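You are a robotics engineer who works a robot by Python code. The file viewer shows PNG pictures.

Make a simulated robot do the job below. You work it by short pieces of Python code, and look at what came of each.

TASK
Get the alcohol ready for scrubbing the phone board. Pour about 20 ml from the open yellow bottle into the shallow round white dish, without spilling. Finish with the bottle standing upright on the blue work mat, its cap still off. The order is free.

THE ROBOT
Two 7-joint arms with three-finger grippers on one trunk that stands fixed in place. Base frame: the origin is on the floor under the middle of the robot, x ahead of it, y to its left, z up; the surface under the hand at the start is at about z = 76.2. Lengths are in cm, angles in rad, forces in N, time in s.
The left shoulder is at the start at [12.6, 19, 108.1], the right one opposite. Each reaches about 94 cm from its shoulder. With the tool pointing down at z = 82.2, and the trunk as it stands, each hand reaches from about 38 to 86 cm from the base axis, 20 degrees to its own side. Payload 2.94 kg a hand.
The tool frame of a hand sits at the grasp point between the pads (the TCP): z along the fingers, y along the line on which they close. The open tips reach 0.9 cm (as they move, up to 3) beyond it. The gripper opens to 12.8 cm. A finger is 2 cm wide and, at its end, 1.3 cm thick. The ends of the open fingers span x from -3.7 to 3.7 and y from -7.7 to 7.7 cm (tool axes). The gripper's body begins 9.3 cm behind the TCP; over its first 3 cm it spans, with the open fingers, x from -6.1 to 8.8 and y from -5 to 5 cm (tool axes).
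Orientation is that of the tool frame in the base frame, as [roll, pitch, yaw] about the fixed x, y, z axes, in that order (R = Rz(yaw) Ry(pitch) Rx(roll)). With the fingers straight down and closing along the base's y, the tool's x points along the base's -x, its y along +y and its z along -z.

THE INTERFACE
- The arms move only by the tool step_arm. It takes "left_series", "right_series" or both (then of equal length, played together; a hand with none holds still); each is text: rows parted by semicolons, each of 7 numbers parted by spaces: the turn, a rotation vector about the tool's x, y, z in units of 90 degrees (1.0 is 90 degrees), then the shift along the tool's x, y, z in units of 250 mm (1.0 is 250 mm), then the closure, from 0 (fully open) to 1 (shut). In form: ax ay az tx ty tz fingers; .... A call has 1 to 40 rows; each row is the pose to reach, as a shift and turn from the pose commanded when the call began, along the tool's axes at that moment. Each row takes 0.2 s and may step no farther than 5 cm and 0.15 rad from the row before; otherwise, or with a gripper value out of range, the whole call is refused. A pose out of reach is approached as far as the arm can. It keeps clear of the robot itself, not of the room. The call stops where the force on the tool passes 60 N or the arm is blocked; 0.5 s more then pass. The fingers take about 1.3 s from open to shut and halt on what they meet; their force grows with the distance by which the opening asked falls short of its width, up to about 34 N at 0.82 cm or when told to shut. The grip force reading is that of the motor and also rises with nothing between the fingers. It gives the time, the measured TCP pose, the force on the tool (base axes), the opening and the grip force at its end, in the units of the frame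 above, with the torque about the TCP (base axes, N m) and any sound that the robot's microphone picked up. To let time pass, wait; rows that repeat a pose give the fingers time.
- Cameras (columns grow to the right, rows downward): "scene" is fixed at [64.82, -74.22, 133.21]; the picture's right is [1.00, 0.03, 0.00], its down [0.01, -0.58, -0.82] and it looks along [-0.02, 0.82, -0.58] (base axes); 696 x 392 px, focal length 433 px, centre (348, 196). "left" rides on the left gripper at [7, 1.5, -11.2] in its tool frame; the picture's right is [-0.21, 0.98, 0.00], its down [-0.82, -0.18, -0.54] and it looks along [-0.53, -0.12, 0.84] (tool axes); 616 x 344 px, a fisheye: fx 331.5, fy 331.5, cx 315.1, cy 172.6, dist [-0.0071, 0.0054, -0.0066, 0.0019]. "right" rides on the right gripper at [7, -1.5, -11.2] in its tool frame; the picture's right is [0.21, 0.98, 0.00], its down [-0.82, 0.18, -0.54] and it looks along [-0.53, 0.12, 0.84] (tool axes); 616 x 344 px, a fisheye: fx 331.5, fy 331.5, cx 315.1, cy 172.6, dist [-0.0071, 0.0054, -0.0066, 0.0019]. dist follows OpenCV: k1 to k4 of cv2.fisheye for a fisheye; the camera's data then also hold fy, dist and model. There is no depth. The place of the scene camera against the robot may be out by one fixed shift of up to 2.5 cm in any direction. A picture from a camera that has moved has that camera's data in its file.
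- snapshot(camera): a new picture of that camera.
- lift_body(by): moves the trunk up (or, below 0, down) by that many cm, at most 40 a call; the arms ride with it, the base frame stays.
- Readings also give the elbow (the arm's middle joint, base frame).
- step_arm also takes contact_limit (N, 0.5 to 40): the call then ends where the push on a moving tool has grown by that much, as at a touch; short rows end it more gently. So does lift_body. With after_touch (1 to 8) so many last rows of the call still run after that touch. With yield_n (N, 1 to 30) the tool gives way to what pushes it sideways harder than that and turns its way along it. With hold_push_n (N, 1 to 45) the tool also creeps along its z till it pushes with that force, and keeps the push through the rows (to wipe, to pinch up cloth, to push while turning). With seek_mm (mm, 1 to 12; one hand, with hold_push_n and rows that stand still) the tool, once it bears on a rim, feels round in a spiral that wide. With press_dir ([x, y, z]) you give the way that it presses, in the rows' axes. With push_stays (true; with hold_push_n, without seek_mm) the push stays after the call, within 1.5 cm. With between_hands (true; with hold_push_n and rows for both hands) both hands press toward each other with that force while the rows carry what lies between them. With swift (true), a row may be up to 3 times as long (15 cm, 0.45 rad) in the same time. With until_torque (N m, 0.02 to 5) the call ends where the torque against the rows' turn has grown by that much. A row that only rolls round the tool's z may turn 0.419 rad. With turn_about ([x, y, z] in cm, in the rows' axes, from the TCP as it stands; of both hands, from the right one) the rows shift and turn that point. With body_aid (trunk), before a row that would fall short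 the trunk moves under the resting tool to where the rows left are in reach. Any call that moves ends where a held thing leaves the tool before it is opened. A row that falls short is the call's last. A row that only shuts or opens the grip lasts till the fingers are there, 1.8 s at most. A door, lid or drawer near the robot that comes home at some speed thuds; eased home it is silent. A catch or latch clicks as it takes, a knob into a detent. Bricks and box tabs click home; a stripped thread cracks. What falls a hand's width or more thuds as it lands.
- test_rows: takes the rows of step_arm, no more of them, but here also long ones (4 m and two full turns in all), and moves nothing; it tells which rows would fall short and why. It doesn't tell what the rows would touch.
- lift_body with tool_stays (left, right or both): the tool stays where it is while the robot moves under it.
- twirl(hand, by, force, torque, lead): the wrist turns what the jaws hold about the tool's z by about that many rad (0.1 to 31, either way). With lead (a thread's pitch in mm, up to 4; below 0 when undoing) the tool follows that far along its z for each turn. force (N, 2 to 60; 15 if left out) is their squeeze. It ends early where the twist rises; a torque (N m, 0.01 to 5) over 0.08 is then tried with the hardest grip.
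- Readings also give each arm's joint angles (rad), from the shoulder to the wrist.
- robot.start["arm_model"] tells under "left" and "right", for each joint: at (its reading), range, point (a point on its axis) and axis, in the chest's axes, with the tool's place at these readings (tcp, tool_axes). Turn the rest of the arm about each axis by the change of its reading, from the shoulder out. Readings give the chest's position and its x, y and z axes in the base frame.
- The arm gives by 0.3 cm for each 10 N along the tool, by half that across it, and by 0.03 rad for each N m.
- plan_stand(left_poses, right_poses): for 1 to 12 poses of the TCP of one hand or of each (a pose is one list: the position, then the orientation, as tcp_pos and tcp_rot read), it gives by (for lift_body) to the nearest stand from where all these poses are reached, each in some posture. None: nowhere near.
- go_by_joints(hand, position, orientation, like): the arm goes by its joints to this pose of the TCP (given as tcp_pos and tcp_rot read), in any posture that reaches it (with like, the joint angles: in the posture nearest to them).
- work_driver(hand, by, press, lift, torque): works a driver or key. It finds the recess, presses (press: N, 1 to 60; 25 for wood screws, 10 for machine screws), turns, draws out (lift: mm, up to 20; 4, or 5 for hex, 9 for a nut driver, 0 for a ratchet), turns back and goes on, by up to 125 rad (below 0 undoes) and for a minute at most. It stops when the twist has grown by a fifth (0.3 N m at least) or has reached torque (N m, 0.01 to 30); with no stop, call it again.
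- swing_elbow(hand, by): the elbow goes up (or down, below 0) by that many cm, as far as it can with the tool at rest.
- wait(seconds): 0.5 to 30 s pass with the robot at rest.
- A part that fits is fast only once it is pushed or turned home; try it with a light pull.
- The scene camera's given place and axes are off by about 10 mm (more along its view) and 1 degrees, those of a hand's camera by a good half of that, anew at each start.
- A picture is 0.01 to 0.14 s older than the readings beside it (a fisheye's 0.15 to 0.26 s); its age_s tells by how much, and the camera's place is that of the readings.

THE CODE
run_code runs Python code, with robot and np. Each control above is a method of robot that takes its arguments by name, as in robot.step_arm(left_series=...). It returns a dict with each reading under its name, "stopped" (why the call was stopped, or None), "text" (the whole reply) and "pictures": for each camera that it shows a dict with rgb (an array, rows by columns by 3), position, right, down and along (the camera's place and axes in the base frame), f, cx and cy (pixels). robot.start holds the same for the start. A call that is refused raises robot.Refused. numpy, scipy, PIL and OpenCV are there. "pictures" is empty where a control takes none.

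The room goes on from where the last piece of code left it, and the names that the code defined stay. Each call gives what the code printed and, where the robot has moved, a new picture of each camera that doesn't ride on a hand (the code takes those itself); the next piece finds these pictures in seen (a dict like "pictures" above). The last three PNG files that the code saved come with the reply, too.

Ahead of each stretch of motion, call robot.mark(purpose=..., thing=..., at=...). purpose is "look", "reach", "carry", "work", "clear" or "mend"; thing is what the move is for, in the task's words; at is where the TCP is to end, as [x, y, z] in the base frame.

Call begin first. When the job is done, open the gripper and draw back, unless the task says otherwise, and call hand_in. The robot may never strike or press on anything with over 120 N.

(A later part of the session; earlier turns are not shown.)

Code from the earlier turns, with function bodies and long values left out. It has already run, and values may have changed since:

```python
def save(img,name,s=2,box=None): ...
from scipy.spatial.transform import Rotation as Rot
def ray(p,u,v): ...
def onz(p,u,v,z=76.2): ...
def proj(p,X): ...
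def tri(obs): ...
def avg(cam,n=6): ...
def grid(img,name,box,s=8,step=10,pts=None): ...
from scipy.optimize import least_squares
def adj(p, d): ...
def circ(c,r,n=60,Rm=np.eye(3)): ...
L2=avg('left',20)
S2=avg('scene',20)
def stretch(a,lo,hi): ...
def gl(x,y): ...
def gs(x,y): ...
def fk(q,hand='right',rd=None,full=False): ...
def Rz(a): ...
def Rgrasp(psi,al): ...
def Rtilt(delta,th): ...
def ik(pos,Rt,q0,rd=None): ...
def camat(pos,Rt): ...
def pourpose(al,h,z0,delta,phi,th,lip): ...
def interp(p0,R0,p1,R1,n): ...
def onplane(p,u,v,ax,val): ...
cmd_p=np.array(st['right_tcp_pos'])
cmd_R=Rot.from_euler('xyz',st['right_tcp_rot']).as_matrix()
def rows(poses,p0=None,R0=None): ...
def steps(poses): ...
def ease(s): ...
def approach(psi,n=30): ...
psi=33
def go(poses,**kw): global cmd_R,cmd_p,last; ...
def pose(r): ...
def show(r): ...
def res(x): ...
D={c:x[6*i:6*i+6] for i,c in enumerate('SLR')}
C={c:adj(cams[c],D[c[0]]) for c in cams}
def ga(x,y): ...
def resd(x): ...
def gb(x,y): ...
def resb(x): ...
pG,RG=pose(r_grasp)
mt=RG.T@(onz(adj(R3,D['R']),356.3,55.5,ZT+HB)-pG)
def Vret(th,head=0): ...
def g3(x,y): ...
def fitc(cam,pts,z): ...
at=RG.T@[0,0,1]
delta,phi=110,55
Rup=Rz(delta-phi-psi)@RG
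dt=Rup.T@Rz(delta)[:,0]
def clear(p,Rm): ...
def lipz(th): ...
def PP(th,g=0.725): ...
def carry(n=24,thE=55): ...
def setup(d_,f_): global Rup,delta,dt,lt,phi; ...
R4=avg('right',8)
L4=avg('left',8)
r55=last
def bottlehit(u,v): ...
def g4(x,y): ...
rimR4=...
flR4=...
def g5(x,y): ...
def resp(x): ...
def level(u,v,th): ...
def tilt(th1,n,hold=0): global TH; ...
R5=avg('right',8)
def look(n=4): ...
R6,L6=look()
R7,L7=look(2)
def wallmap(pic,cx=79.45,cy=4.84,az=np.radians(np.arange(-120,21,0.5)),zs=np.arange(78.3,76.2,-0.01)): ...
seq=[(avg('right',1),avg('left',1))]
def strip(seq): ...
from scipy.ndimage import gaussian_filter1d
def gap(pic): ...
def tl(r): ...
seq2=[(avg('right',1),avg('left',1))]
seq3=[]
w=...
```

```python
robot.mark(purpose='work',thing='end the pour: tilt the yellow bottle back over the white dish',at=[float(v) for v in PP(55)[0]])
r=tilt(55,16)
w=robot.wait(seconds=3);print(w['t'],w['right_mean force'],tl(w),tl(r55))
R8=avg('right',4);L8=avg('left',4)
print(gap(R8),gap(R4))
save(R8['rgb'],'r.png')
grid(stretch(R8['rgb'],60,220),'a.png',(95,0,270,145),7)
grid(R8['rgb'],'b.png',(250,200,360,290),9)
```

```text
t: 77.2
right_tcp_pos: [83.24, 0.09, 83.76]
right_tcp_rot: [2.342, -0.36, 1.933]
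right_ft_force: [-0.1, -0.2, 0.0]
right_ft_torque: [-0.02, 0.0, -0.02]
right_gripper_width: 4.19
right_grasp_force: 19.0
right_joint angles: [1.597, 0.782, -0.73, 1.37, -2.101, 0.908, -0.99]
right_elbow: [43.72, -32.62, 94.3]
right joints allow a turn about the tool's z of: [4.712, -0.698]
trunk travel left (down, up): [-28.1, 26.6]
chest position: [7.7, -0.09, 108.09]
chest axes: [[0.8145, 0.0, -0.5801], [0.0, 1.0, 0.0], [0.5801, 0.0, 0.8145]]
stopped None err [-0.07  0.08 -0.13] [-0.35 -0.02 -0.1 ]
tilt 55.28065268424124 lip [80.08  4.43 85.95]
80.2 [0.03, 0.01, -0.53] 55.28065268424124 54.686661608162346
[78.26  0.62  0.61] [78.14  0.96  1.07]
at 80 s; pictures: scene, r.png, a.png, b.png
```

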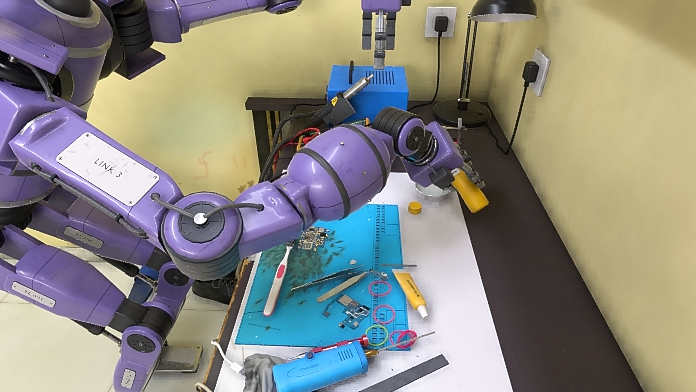

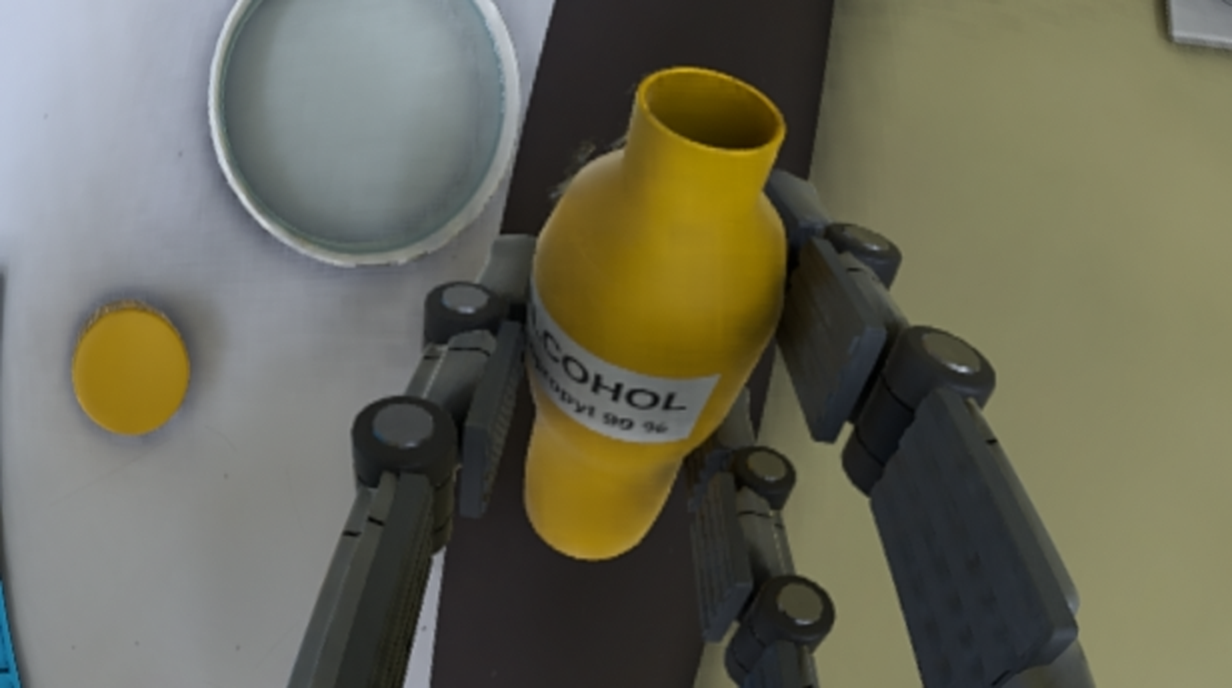

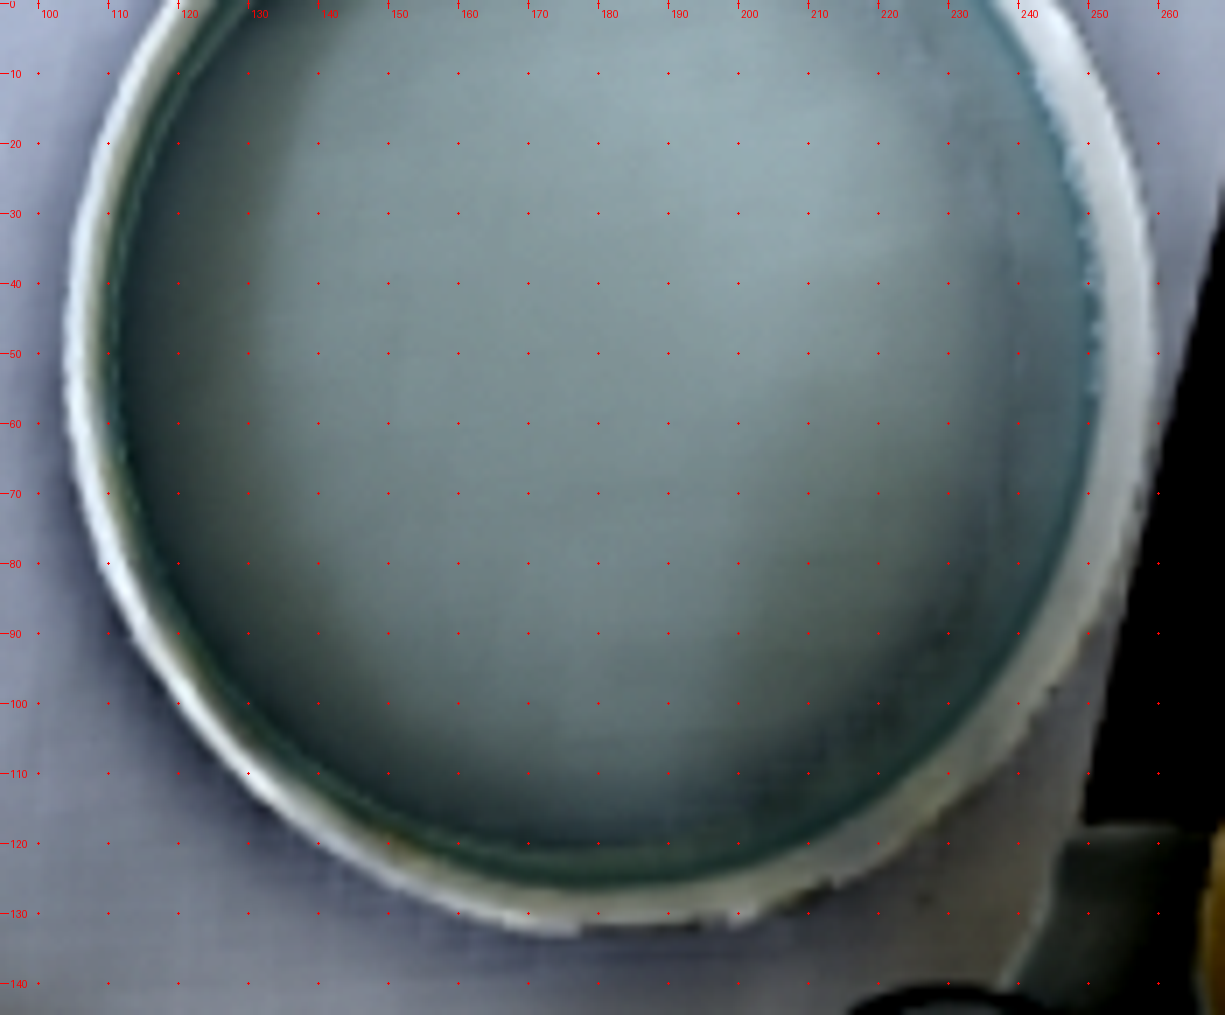

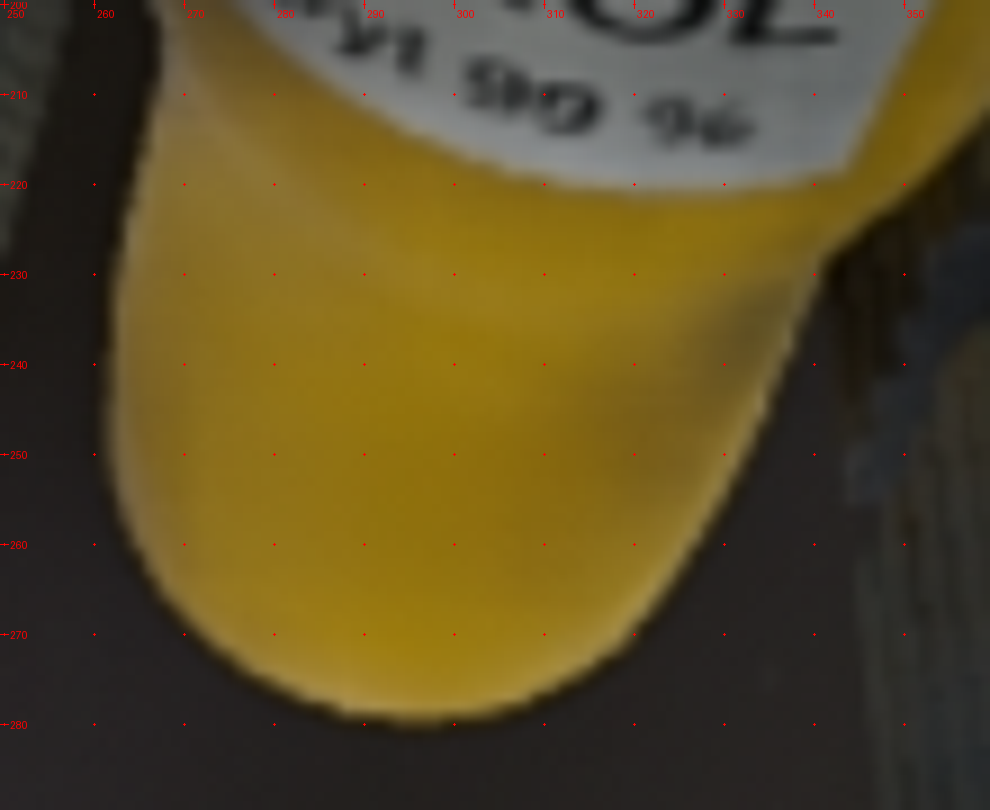

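```python
R9=avg('right',6)
rimR8=[g4(*q) for q in [(180,8),(122,115),(85,240),(74,360),(88,500),(133,620),(205,730),(315,830),(450,903),(570,926),(735,916),(900,838),(1045,685),(1122,515),(1149,330),(1120,160),(1050,15)]]
flR8=[g4(*q) for q in [(210,8),(145,125),(112,250),(103,380),(125,535),(190,680),(300,790),(430,862),(590,888),(740,870),(890,790),(1005,675),(1080,510),(1103,340),(1078,165),(1005,12)]]
C['R8']=adj(R8,D['R'])
o=[]
for c,rp,fp in [('R4',rimR4,flR4),('R8',rimR8,flR8)]:
    cc,e=fitc(C[c],rp,77.9)
    s=least_squares(lambda x:[np.linalg.norm(onz(C[c],u,v,x[0])[:2]-cc[:2])-x[1] for u,v in fp],[77,3.5])
    print(c,cc,round(e,3),'level',s.x,np.std(s.fun).round(3));o.append(s.x)
print('ml',(o[1][0]-o[0][0])*np.pi*((o[0][1]+o[1][1])/2)**2)
print('geom',Vret(82.8)-Vret(86.41))
for nm,p in [('R4',R4),('R8',R8),('R9',R9)]:
    for v in (60,70,80):
        row=p['rgb'][v-1:v+2,:,0].mean(0);g=gaussian_filter1d(np.interp(np.arange(0,280,0.1),np.arange(616),row),7,order=1)
        from scipy.signal import find_peaks
        print(nm,v,[(k/10,round(g[k]*10,1)) for k in find_peaks(-g,height=0.45)[0].tolist()])
save(stretch(np.vstack([wallmap(p) for p in (R4,R8,R9)]),40,190).repeat(3,1),'w.png',1)
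save(np.hstack([stretch(p['rgb'][135:215,175:255],90,240) for p in (L4,L8)]),'c.png',8)
save(R9['rgb'],'r.png')
```

```text
R4 [79.43  4.82  4.07] 0.02 level [77.15  3.72] 0.021
R8 [79.52  4.83  4.11] 0.019 level [77.64  3.89] 0.034
ml 22.610309791859997
geom 20.503000000000007
R4 60 [(106.7, np.float64(-33.9)), (239.6, np.float64(-5.0)), (257.0, np.float64(-23.5)), (260.8, np.float64(-31.7))]
R4 70 [(101.8, np.float64(-4.9)), (108.4, np.float64(-32.4)), (238.2, np.float64(-5.5)), (255.4, np.float64(-16.6)), (258.4, np.float64(-27.3))]
R4 80 [(88.8, np.float64(-5.4)), (99.6, np.float64(-5.1)), (103.4, np.float64(-6.3)), (111.0, np.float64(-34.1)), (253.3, np.float64(-19.3)), (256.0, np.float64(-29.5))]
R8 60 [(99.4, np.float64(-5.6)), (107.8, np.float64(-27.6)), (261.6, np.float64(-27.5))]
R8 70 [(101.0, np.float64(-6.7)), (103.1, np.float64(-6.4)), (109.7, np.float64(-26.2)), (256.8, np.float64(-16.2)), (259.1, np.float64(-33.5))]
R8 80 [(103.4, np.float64(-5.4)), (112.8, np.float64(-36.0)), (257.1, np.float64(-30.6))]
R9 60 [(99.6, np.float64(-5.9)), (107.8, np.float64(-26.9)), (261.5, np.float64(-27.0))]
R9 70 [(101.0, np.float64(-6.8)), (102.9, np.float64(-6.0)), (109.7, np.float64(-25.6)), (256.8, np.float64(-15.6)), (259.1, np.float64(-32.7))]
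R9 80 [(103.3, np.float64(-5.5)), (112.8, np.float64(-35.0)), (257.1, np.float64(-29.9))]
at 80 s; pictures: w.png, c.png, r.png
```

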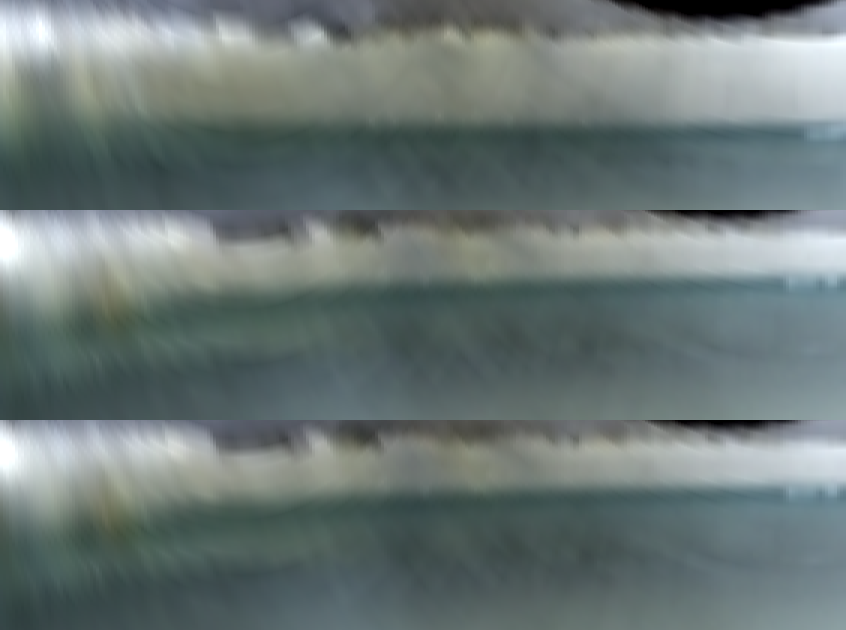

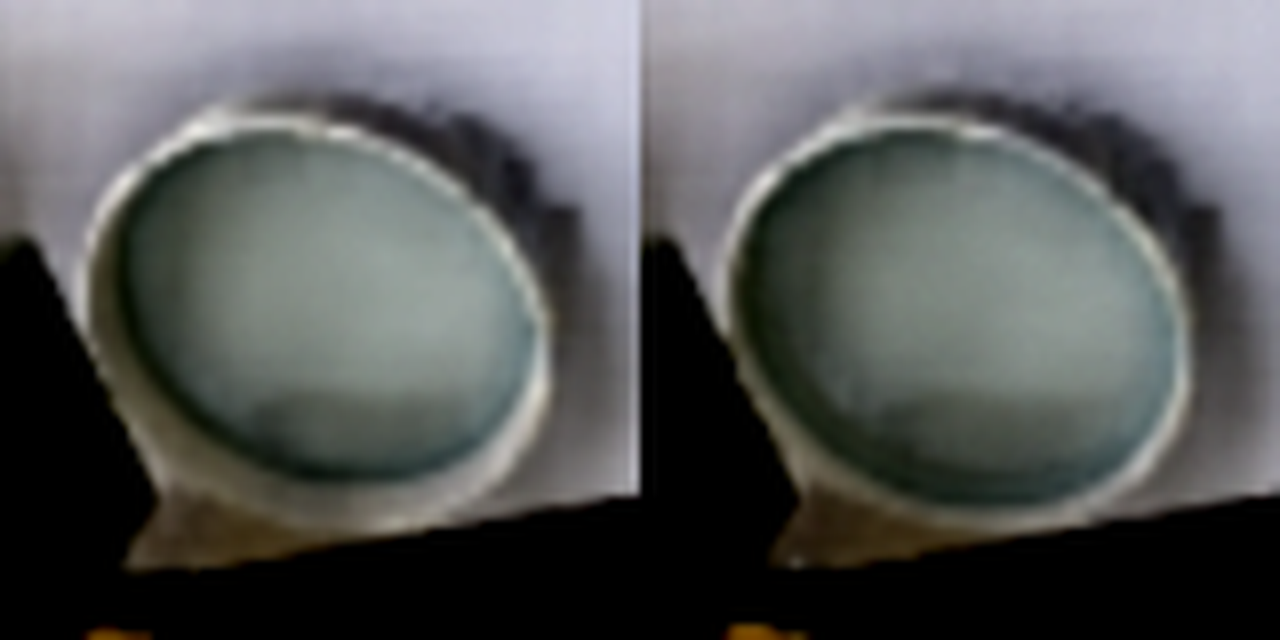

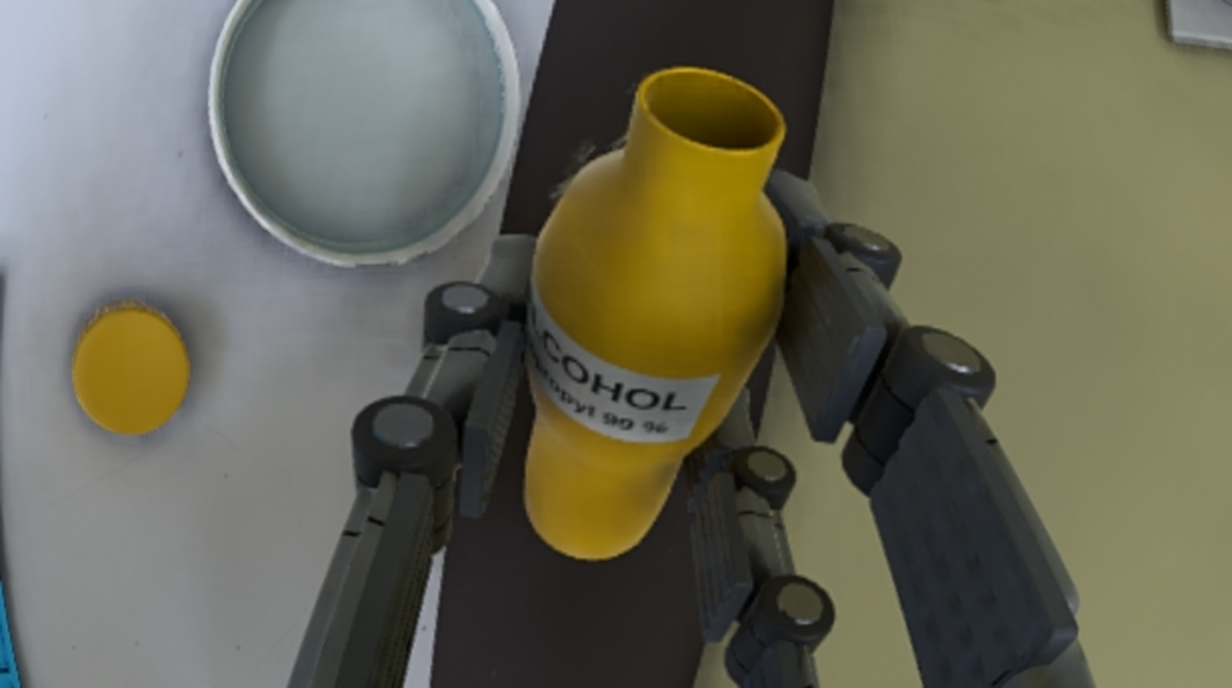

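```python
print('speck',onz(C['R1'],137,300,76.5))
a3=at+0.0175*dt;a3/=np.linalg.norm(a3)
Re=Rz(40-psi)@RG;Re=Rot.from_rotvec(np.cross(Re@a3,[0,0,1])).as_matrix()@Re
SP=np.array([62.8,-7.5]);pe=np.r_[SP-(Re@mt)[:2],84.48]
p0=cmd_p.copy();pE=pe+[0,0,0.8];rv=Rot.from_matrix(Re@Rup.T).as_rotvec()
path=[]
for s in np.linspace(0,1,25)[1:]:
    e=ease(s);c1=p0+[-1,-5,6];c2=pE+[1,0,6]
    p=(1-e)**3*p0+3*e*(1-e)**2*c1+3*e*e*(1-e)*c2+e**3*pE
    path.append((p,Rtilt(delta,55*(1-ease(s/0.8)))@Rot.from_rotvec(rv*ease(s/0.9)).as_matrix()@Rup,0.725))
ret=pe-Re[:,2]*7+[0,0,9]
cl=np.array([clear(*q[:2]) for q in path]);print(steps(path),cl.T)
t=robot.test_rows(right_series=rows(path+[(pe,Re,0.725),(pe-Re[:,2]*4+[0,0,2],Re,0),(ret,Re,0)]))['text'];print(t)
q=last['right_joint angles']
for i,(p_,R_,g) in enumerate(path):
    q,e=ik(p_,R_,q)
    if i%4==3: print(i,q,round(e,3),fk(q,full=True)[2][[3,5]].ravel())
```

```text
speck [ 63.49 -11.36  76.5 ]
(np.float64(1.9289499912143275), 0.08678893741936318) [[ 1.63  1.79  2.03  2.34  2.69  3.06  3.44  3.82  4.14  4.42  4.63  4.76  4.79  4.72  4.53  4.23  3.84  3.35  2.8   2.27  1.79  1.41  1.15  1.06]
 [ 2.19  2.51  3.01  3.66  4.42  5.26  6.14  7.4   8.11  7.34  7.9   8.93  8.83  8.61  8.28  7.86  7.35  6.8   6.23  5.69  5.21  4.82  4.57  4.48]
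 [ 8.17  8.26  8.4   8.57  8.77  8.99  9.21  9.43  9.63  9.82  9.97 10.07 10.11 10.08  9.96  9.75  9.44  9.    8.4   7.87  7.38  7.    6.74  6.65]]
every row is in reach
3 [ 1.55  0.81 -0.67  1.4  -2.03  0.88 -0.96] 0.0 [ 42.76 -34.14  93.72  69.08 -13.91  99.73]
7 [ 1.42  0.89 -0.54  1.56 -1.95  0.84 -0.76] 0.0 [ 39.57 -38.05  91.89  65.73 -18.33  99.93]
11 [ 1.18  0.96 -0.38  1.85 -2.    0.78 -0.36] 0.0 [ 33.8  -42.57  89.03  58.26 -21.61  99.07]
15 [ 0.95  0.95 -0.23  2.1  -2.19  0.79  0.03] 0.0 [ 27.64 -44.45  85.33  50.44 -22.65  97.3 ]
19 [ 0.81  0.88 -0.18  2.21 -2.35  0.83  0.19] 0.0 [ 23.79 -43.86  82.26  46.19 -22.16  95.12]
23 [ 0.78  0.86 -0.18  2.22 -2.39  0.81  0.19] 0.0 [ 22.78 -43.66  81.57  45.55 -22.04  93.91]
at 80 s; pictures: scene
```

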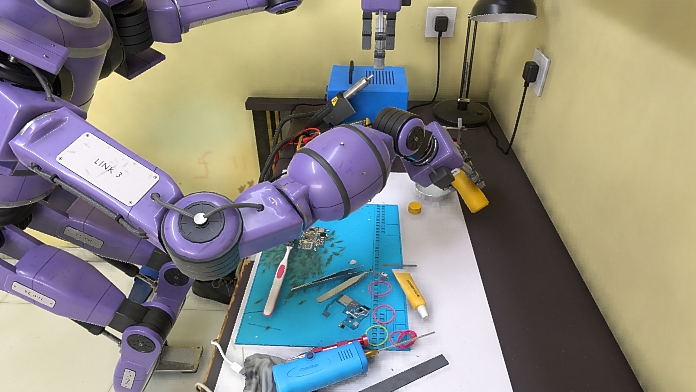

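```python
robot.mark(purpose='carry',thing='yellow bottle to the blue work mat',at=[float(v) for v in pe])
r=go(path)
if not r['stopped']:
    r=go([(pE-[0,0,d],Re,0.725) for d in [0.2,0.4,0.55,0.67,0.78,0.88,0.98,1.08,1.18]],contact_limit=2.5)
Ra=avg('right',3);save(Ra['rgb'],'r.png');La=avg('left',3);save(La['rgb'],'l.png',4,(0,40,320,260))
```

```text
t: 85.4
right_tcp_pos: [62.4, -7.66, 85.22]
right_tcp_rot: [-3.104, -1.198, 0.666]
right_ft_force: [-0.8, -0.6, -1.1]
right_ft_torque: [-0.07, 0.03, -0.01]
right_gripper_width: 4.19
right_grasp_force: 19.1
right_joint angles: [0.782, 0.857, -0.173, 2.213, -2.374, 0.819, 0.169]
right_elbow: [22.75, -43.51, 81.56]
right joints allow a turn about the tool's z of: [3.84, -4.014]
trunk travel left (down, up): [-28.1, 26.6]
chest position: [7.7, -0.09, 108.09]
chest axes: [[0.8145, 0.0, -0.5802], [0.0, 1.0, 0.0], [0.5802, 0.0, 0.8145]]
stopped None err [-0.06  0.05 -0.06] [-0.08 -0.01  0.19]
t: 87.7
right_tcp_pos: [62.49, -7.67, 84.52]
right_tcp_rot: [-3.104, -1.199, 0.666]
right_ft_force: [-0.8, 1.2, 0.7]
right_ft_torque: [0.0, -0.02, 0.04]
right_gripper_width: 4.19
right_grasp_force: 19.4
right_joint angles: [0.77, 0.848, -0.178, 2.203, -2.379, 0.799, 0.155]
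right_elbow: [22.34, -43.42, 81.22]
right joints allow a turn about the tool's z of: [3.84, -4.014]
trunk travel left (down, up): [-28.1, 26.6]
chest position: [7.69, -0.09, 108.09]
chest axes: [[0.8145, 0.0, -0.5801], [0.0, 1.0, 0.0], [0.5801, 0.0, 0.8145]]
stopped in row 9 (right hand): the force on the tool changed by as much as was asked; the commanded pose now lies on the row's line, as far along as the tool got
stopped stopped in row 9 (right hand): the force on the tool changed by as much as was asked; the commanded pose now lies on the row's line, as far along as the tool got err [0. 0. 0.] [0. 0. 0.]
at 88 s; pictures: scene, r.png, l.png
```

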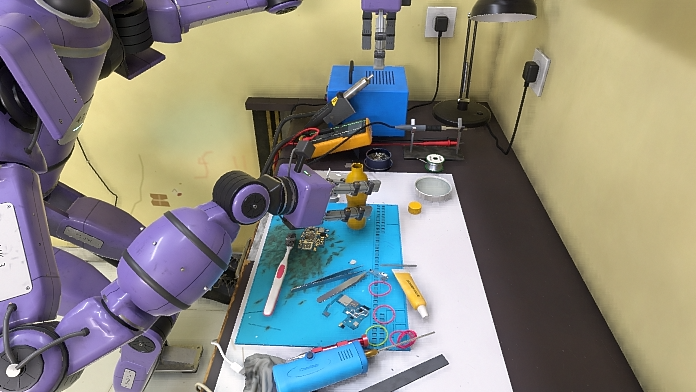

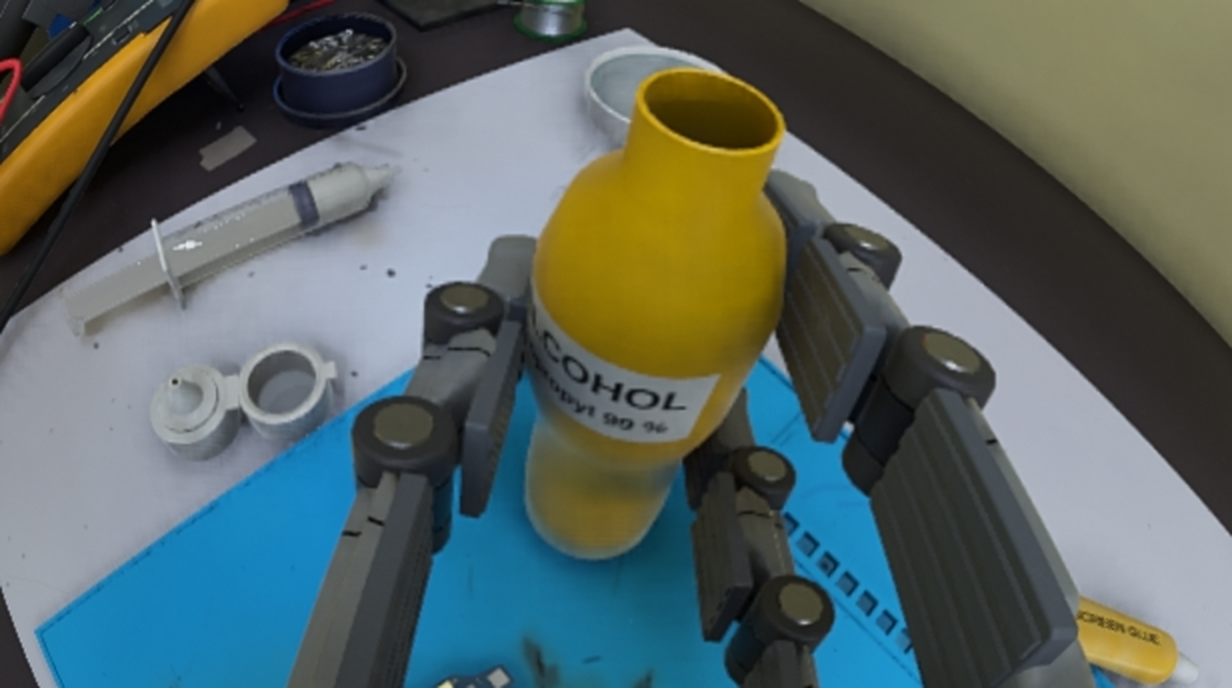

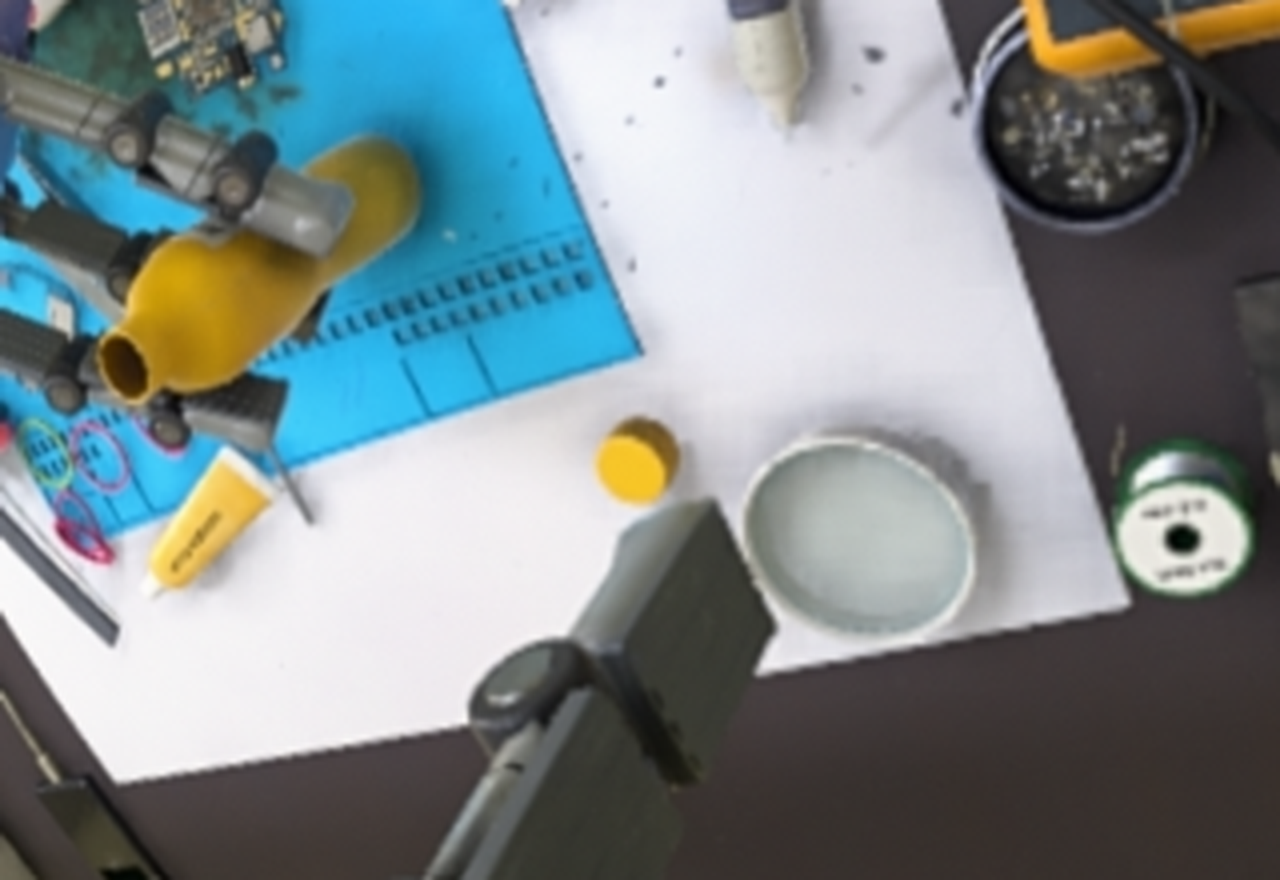

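```python
p0=cmd_p.copy();R0=cmd_R.copy();ret=p0-R0[:,2]*9+[0,0,8]
path=[(p0,R0,g) for g in [0.68,0.62,0.5]]
for s in np.linspace(0,1,13)[1:]:
    e=ease(s);c1=p0-R0[:,2]*7+[0,0,1]
    path.append(((1-e)**2*p0+2*e*(1-e)*c1+e*e*ret,R0,max(0,0.5-1.7*s)))
t=robot.test_rows(right_series=rows(path))['text'];print(t)
if 'every row' in t:
    robot.mark(purpose='clear',thing='yellow bottle',at=[float(v) for v in ret])
    r=go(path)
    Ra=avg('right',3);save(Ra['rgb'],'r.png');La=avg('left',6);Sa=avg('scene',8)
    save(np.hstack([S2['rgb'][150:290,330:500],Sa['rgb'][150:290,330:500]]),'s.png',4)
    save(np.hstack([L2['rgb'][0:260,0:320],La['rgb'][0:260,0:320]]),'l.png',2.4)
```

```text
every row is in reach
t: 92.0
right_tcp_pos: [56.11, -12.96, 95.7]
right_tcp_rot: [-3.102, -1.199, 0.664]
right_ft_force: [0.4, 0.0, -0.4]
right_ft_torque: [0.0, -0.03, -0.01]
right_gripper_width: 12.76
right_grasp_force: 0.0
right_joint angles: [0.668, 1.086, 0.159, 2.452, -2.108, 0.929, 0.293]
right_elbow: [19.81, -49.94, 88.24]
right joints allow a turn about the tool's z of: [3.491, -4.363]
trunk travel left (down, up): [-28.1, 26.6]
chest position: [7.71, -0.09, 108.05]
chest axes: [[0.8143, 0.0, -0.5805], [0.0, 1.0, 0.0], [0.5805, 0.0, 0.8143]]
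stopped None err [-0.    0.15 -0.09] [ 0.03  0.03 -0.01]
at 92 s; pictures: scene, r.png, s.png, l.png
```

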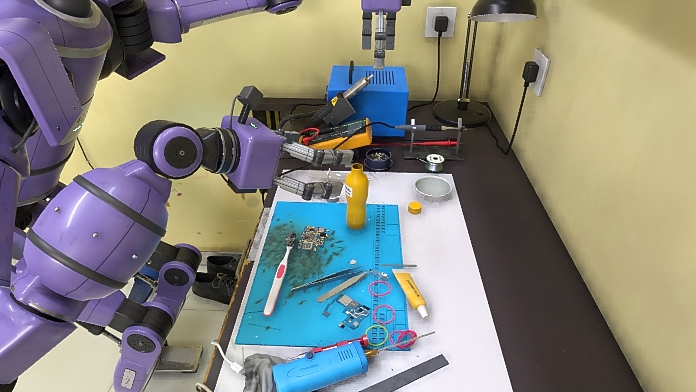

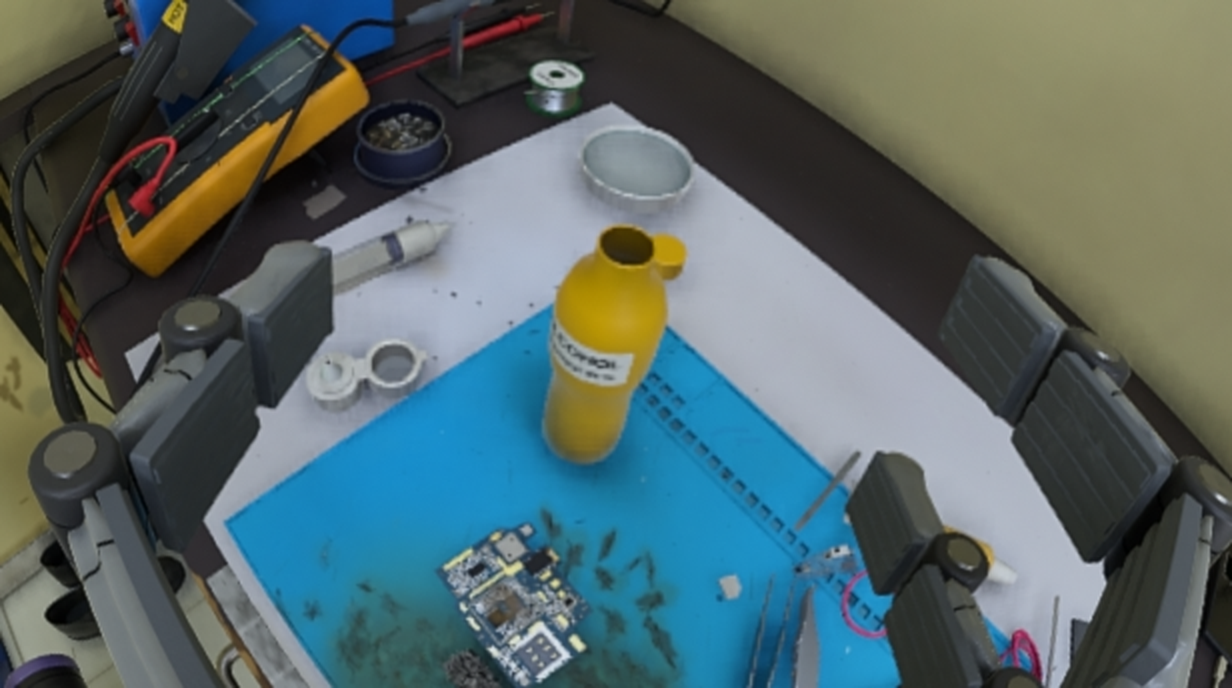

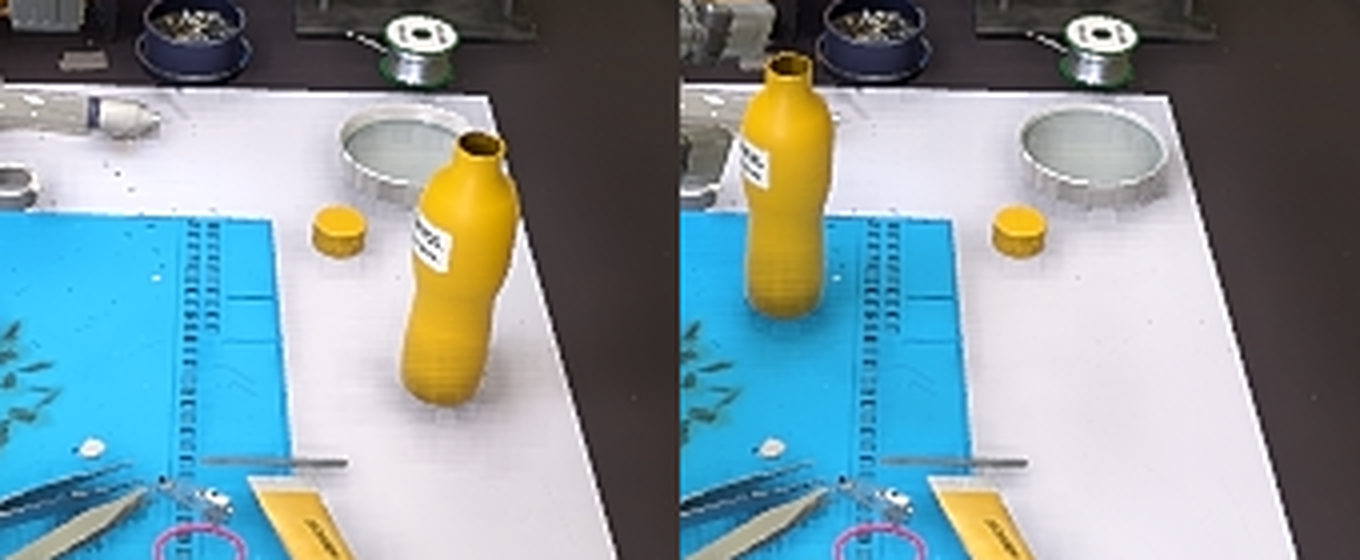

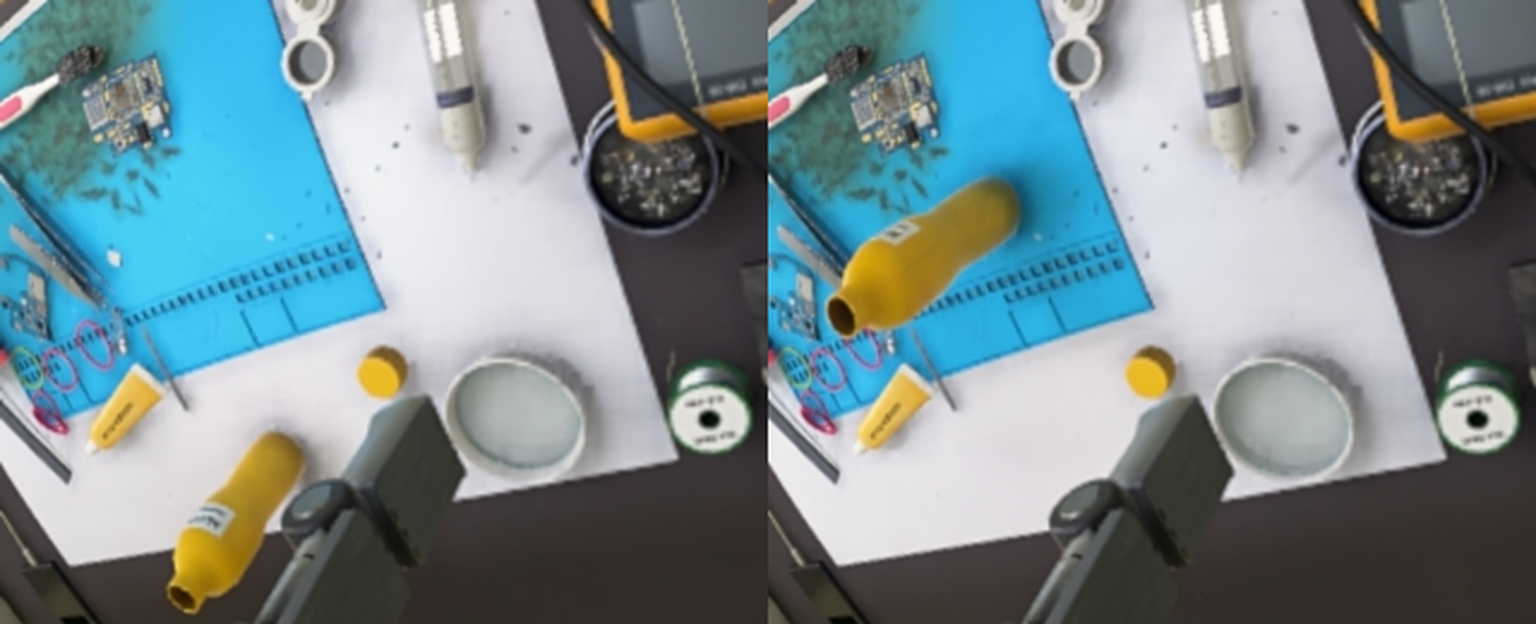

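Request:
hand_in()

```text
Handed in.
```

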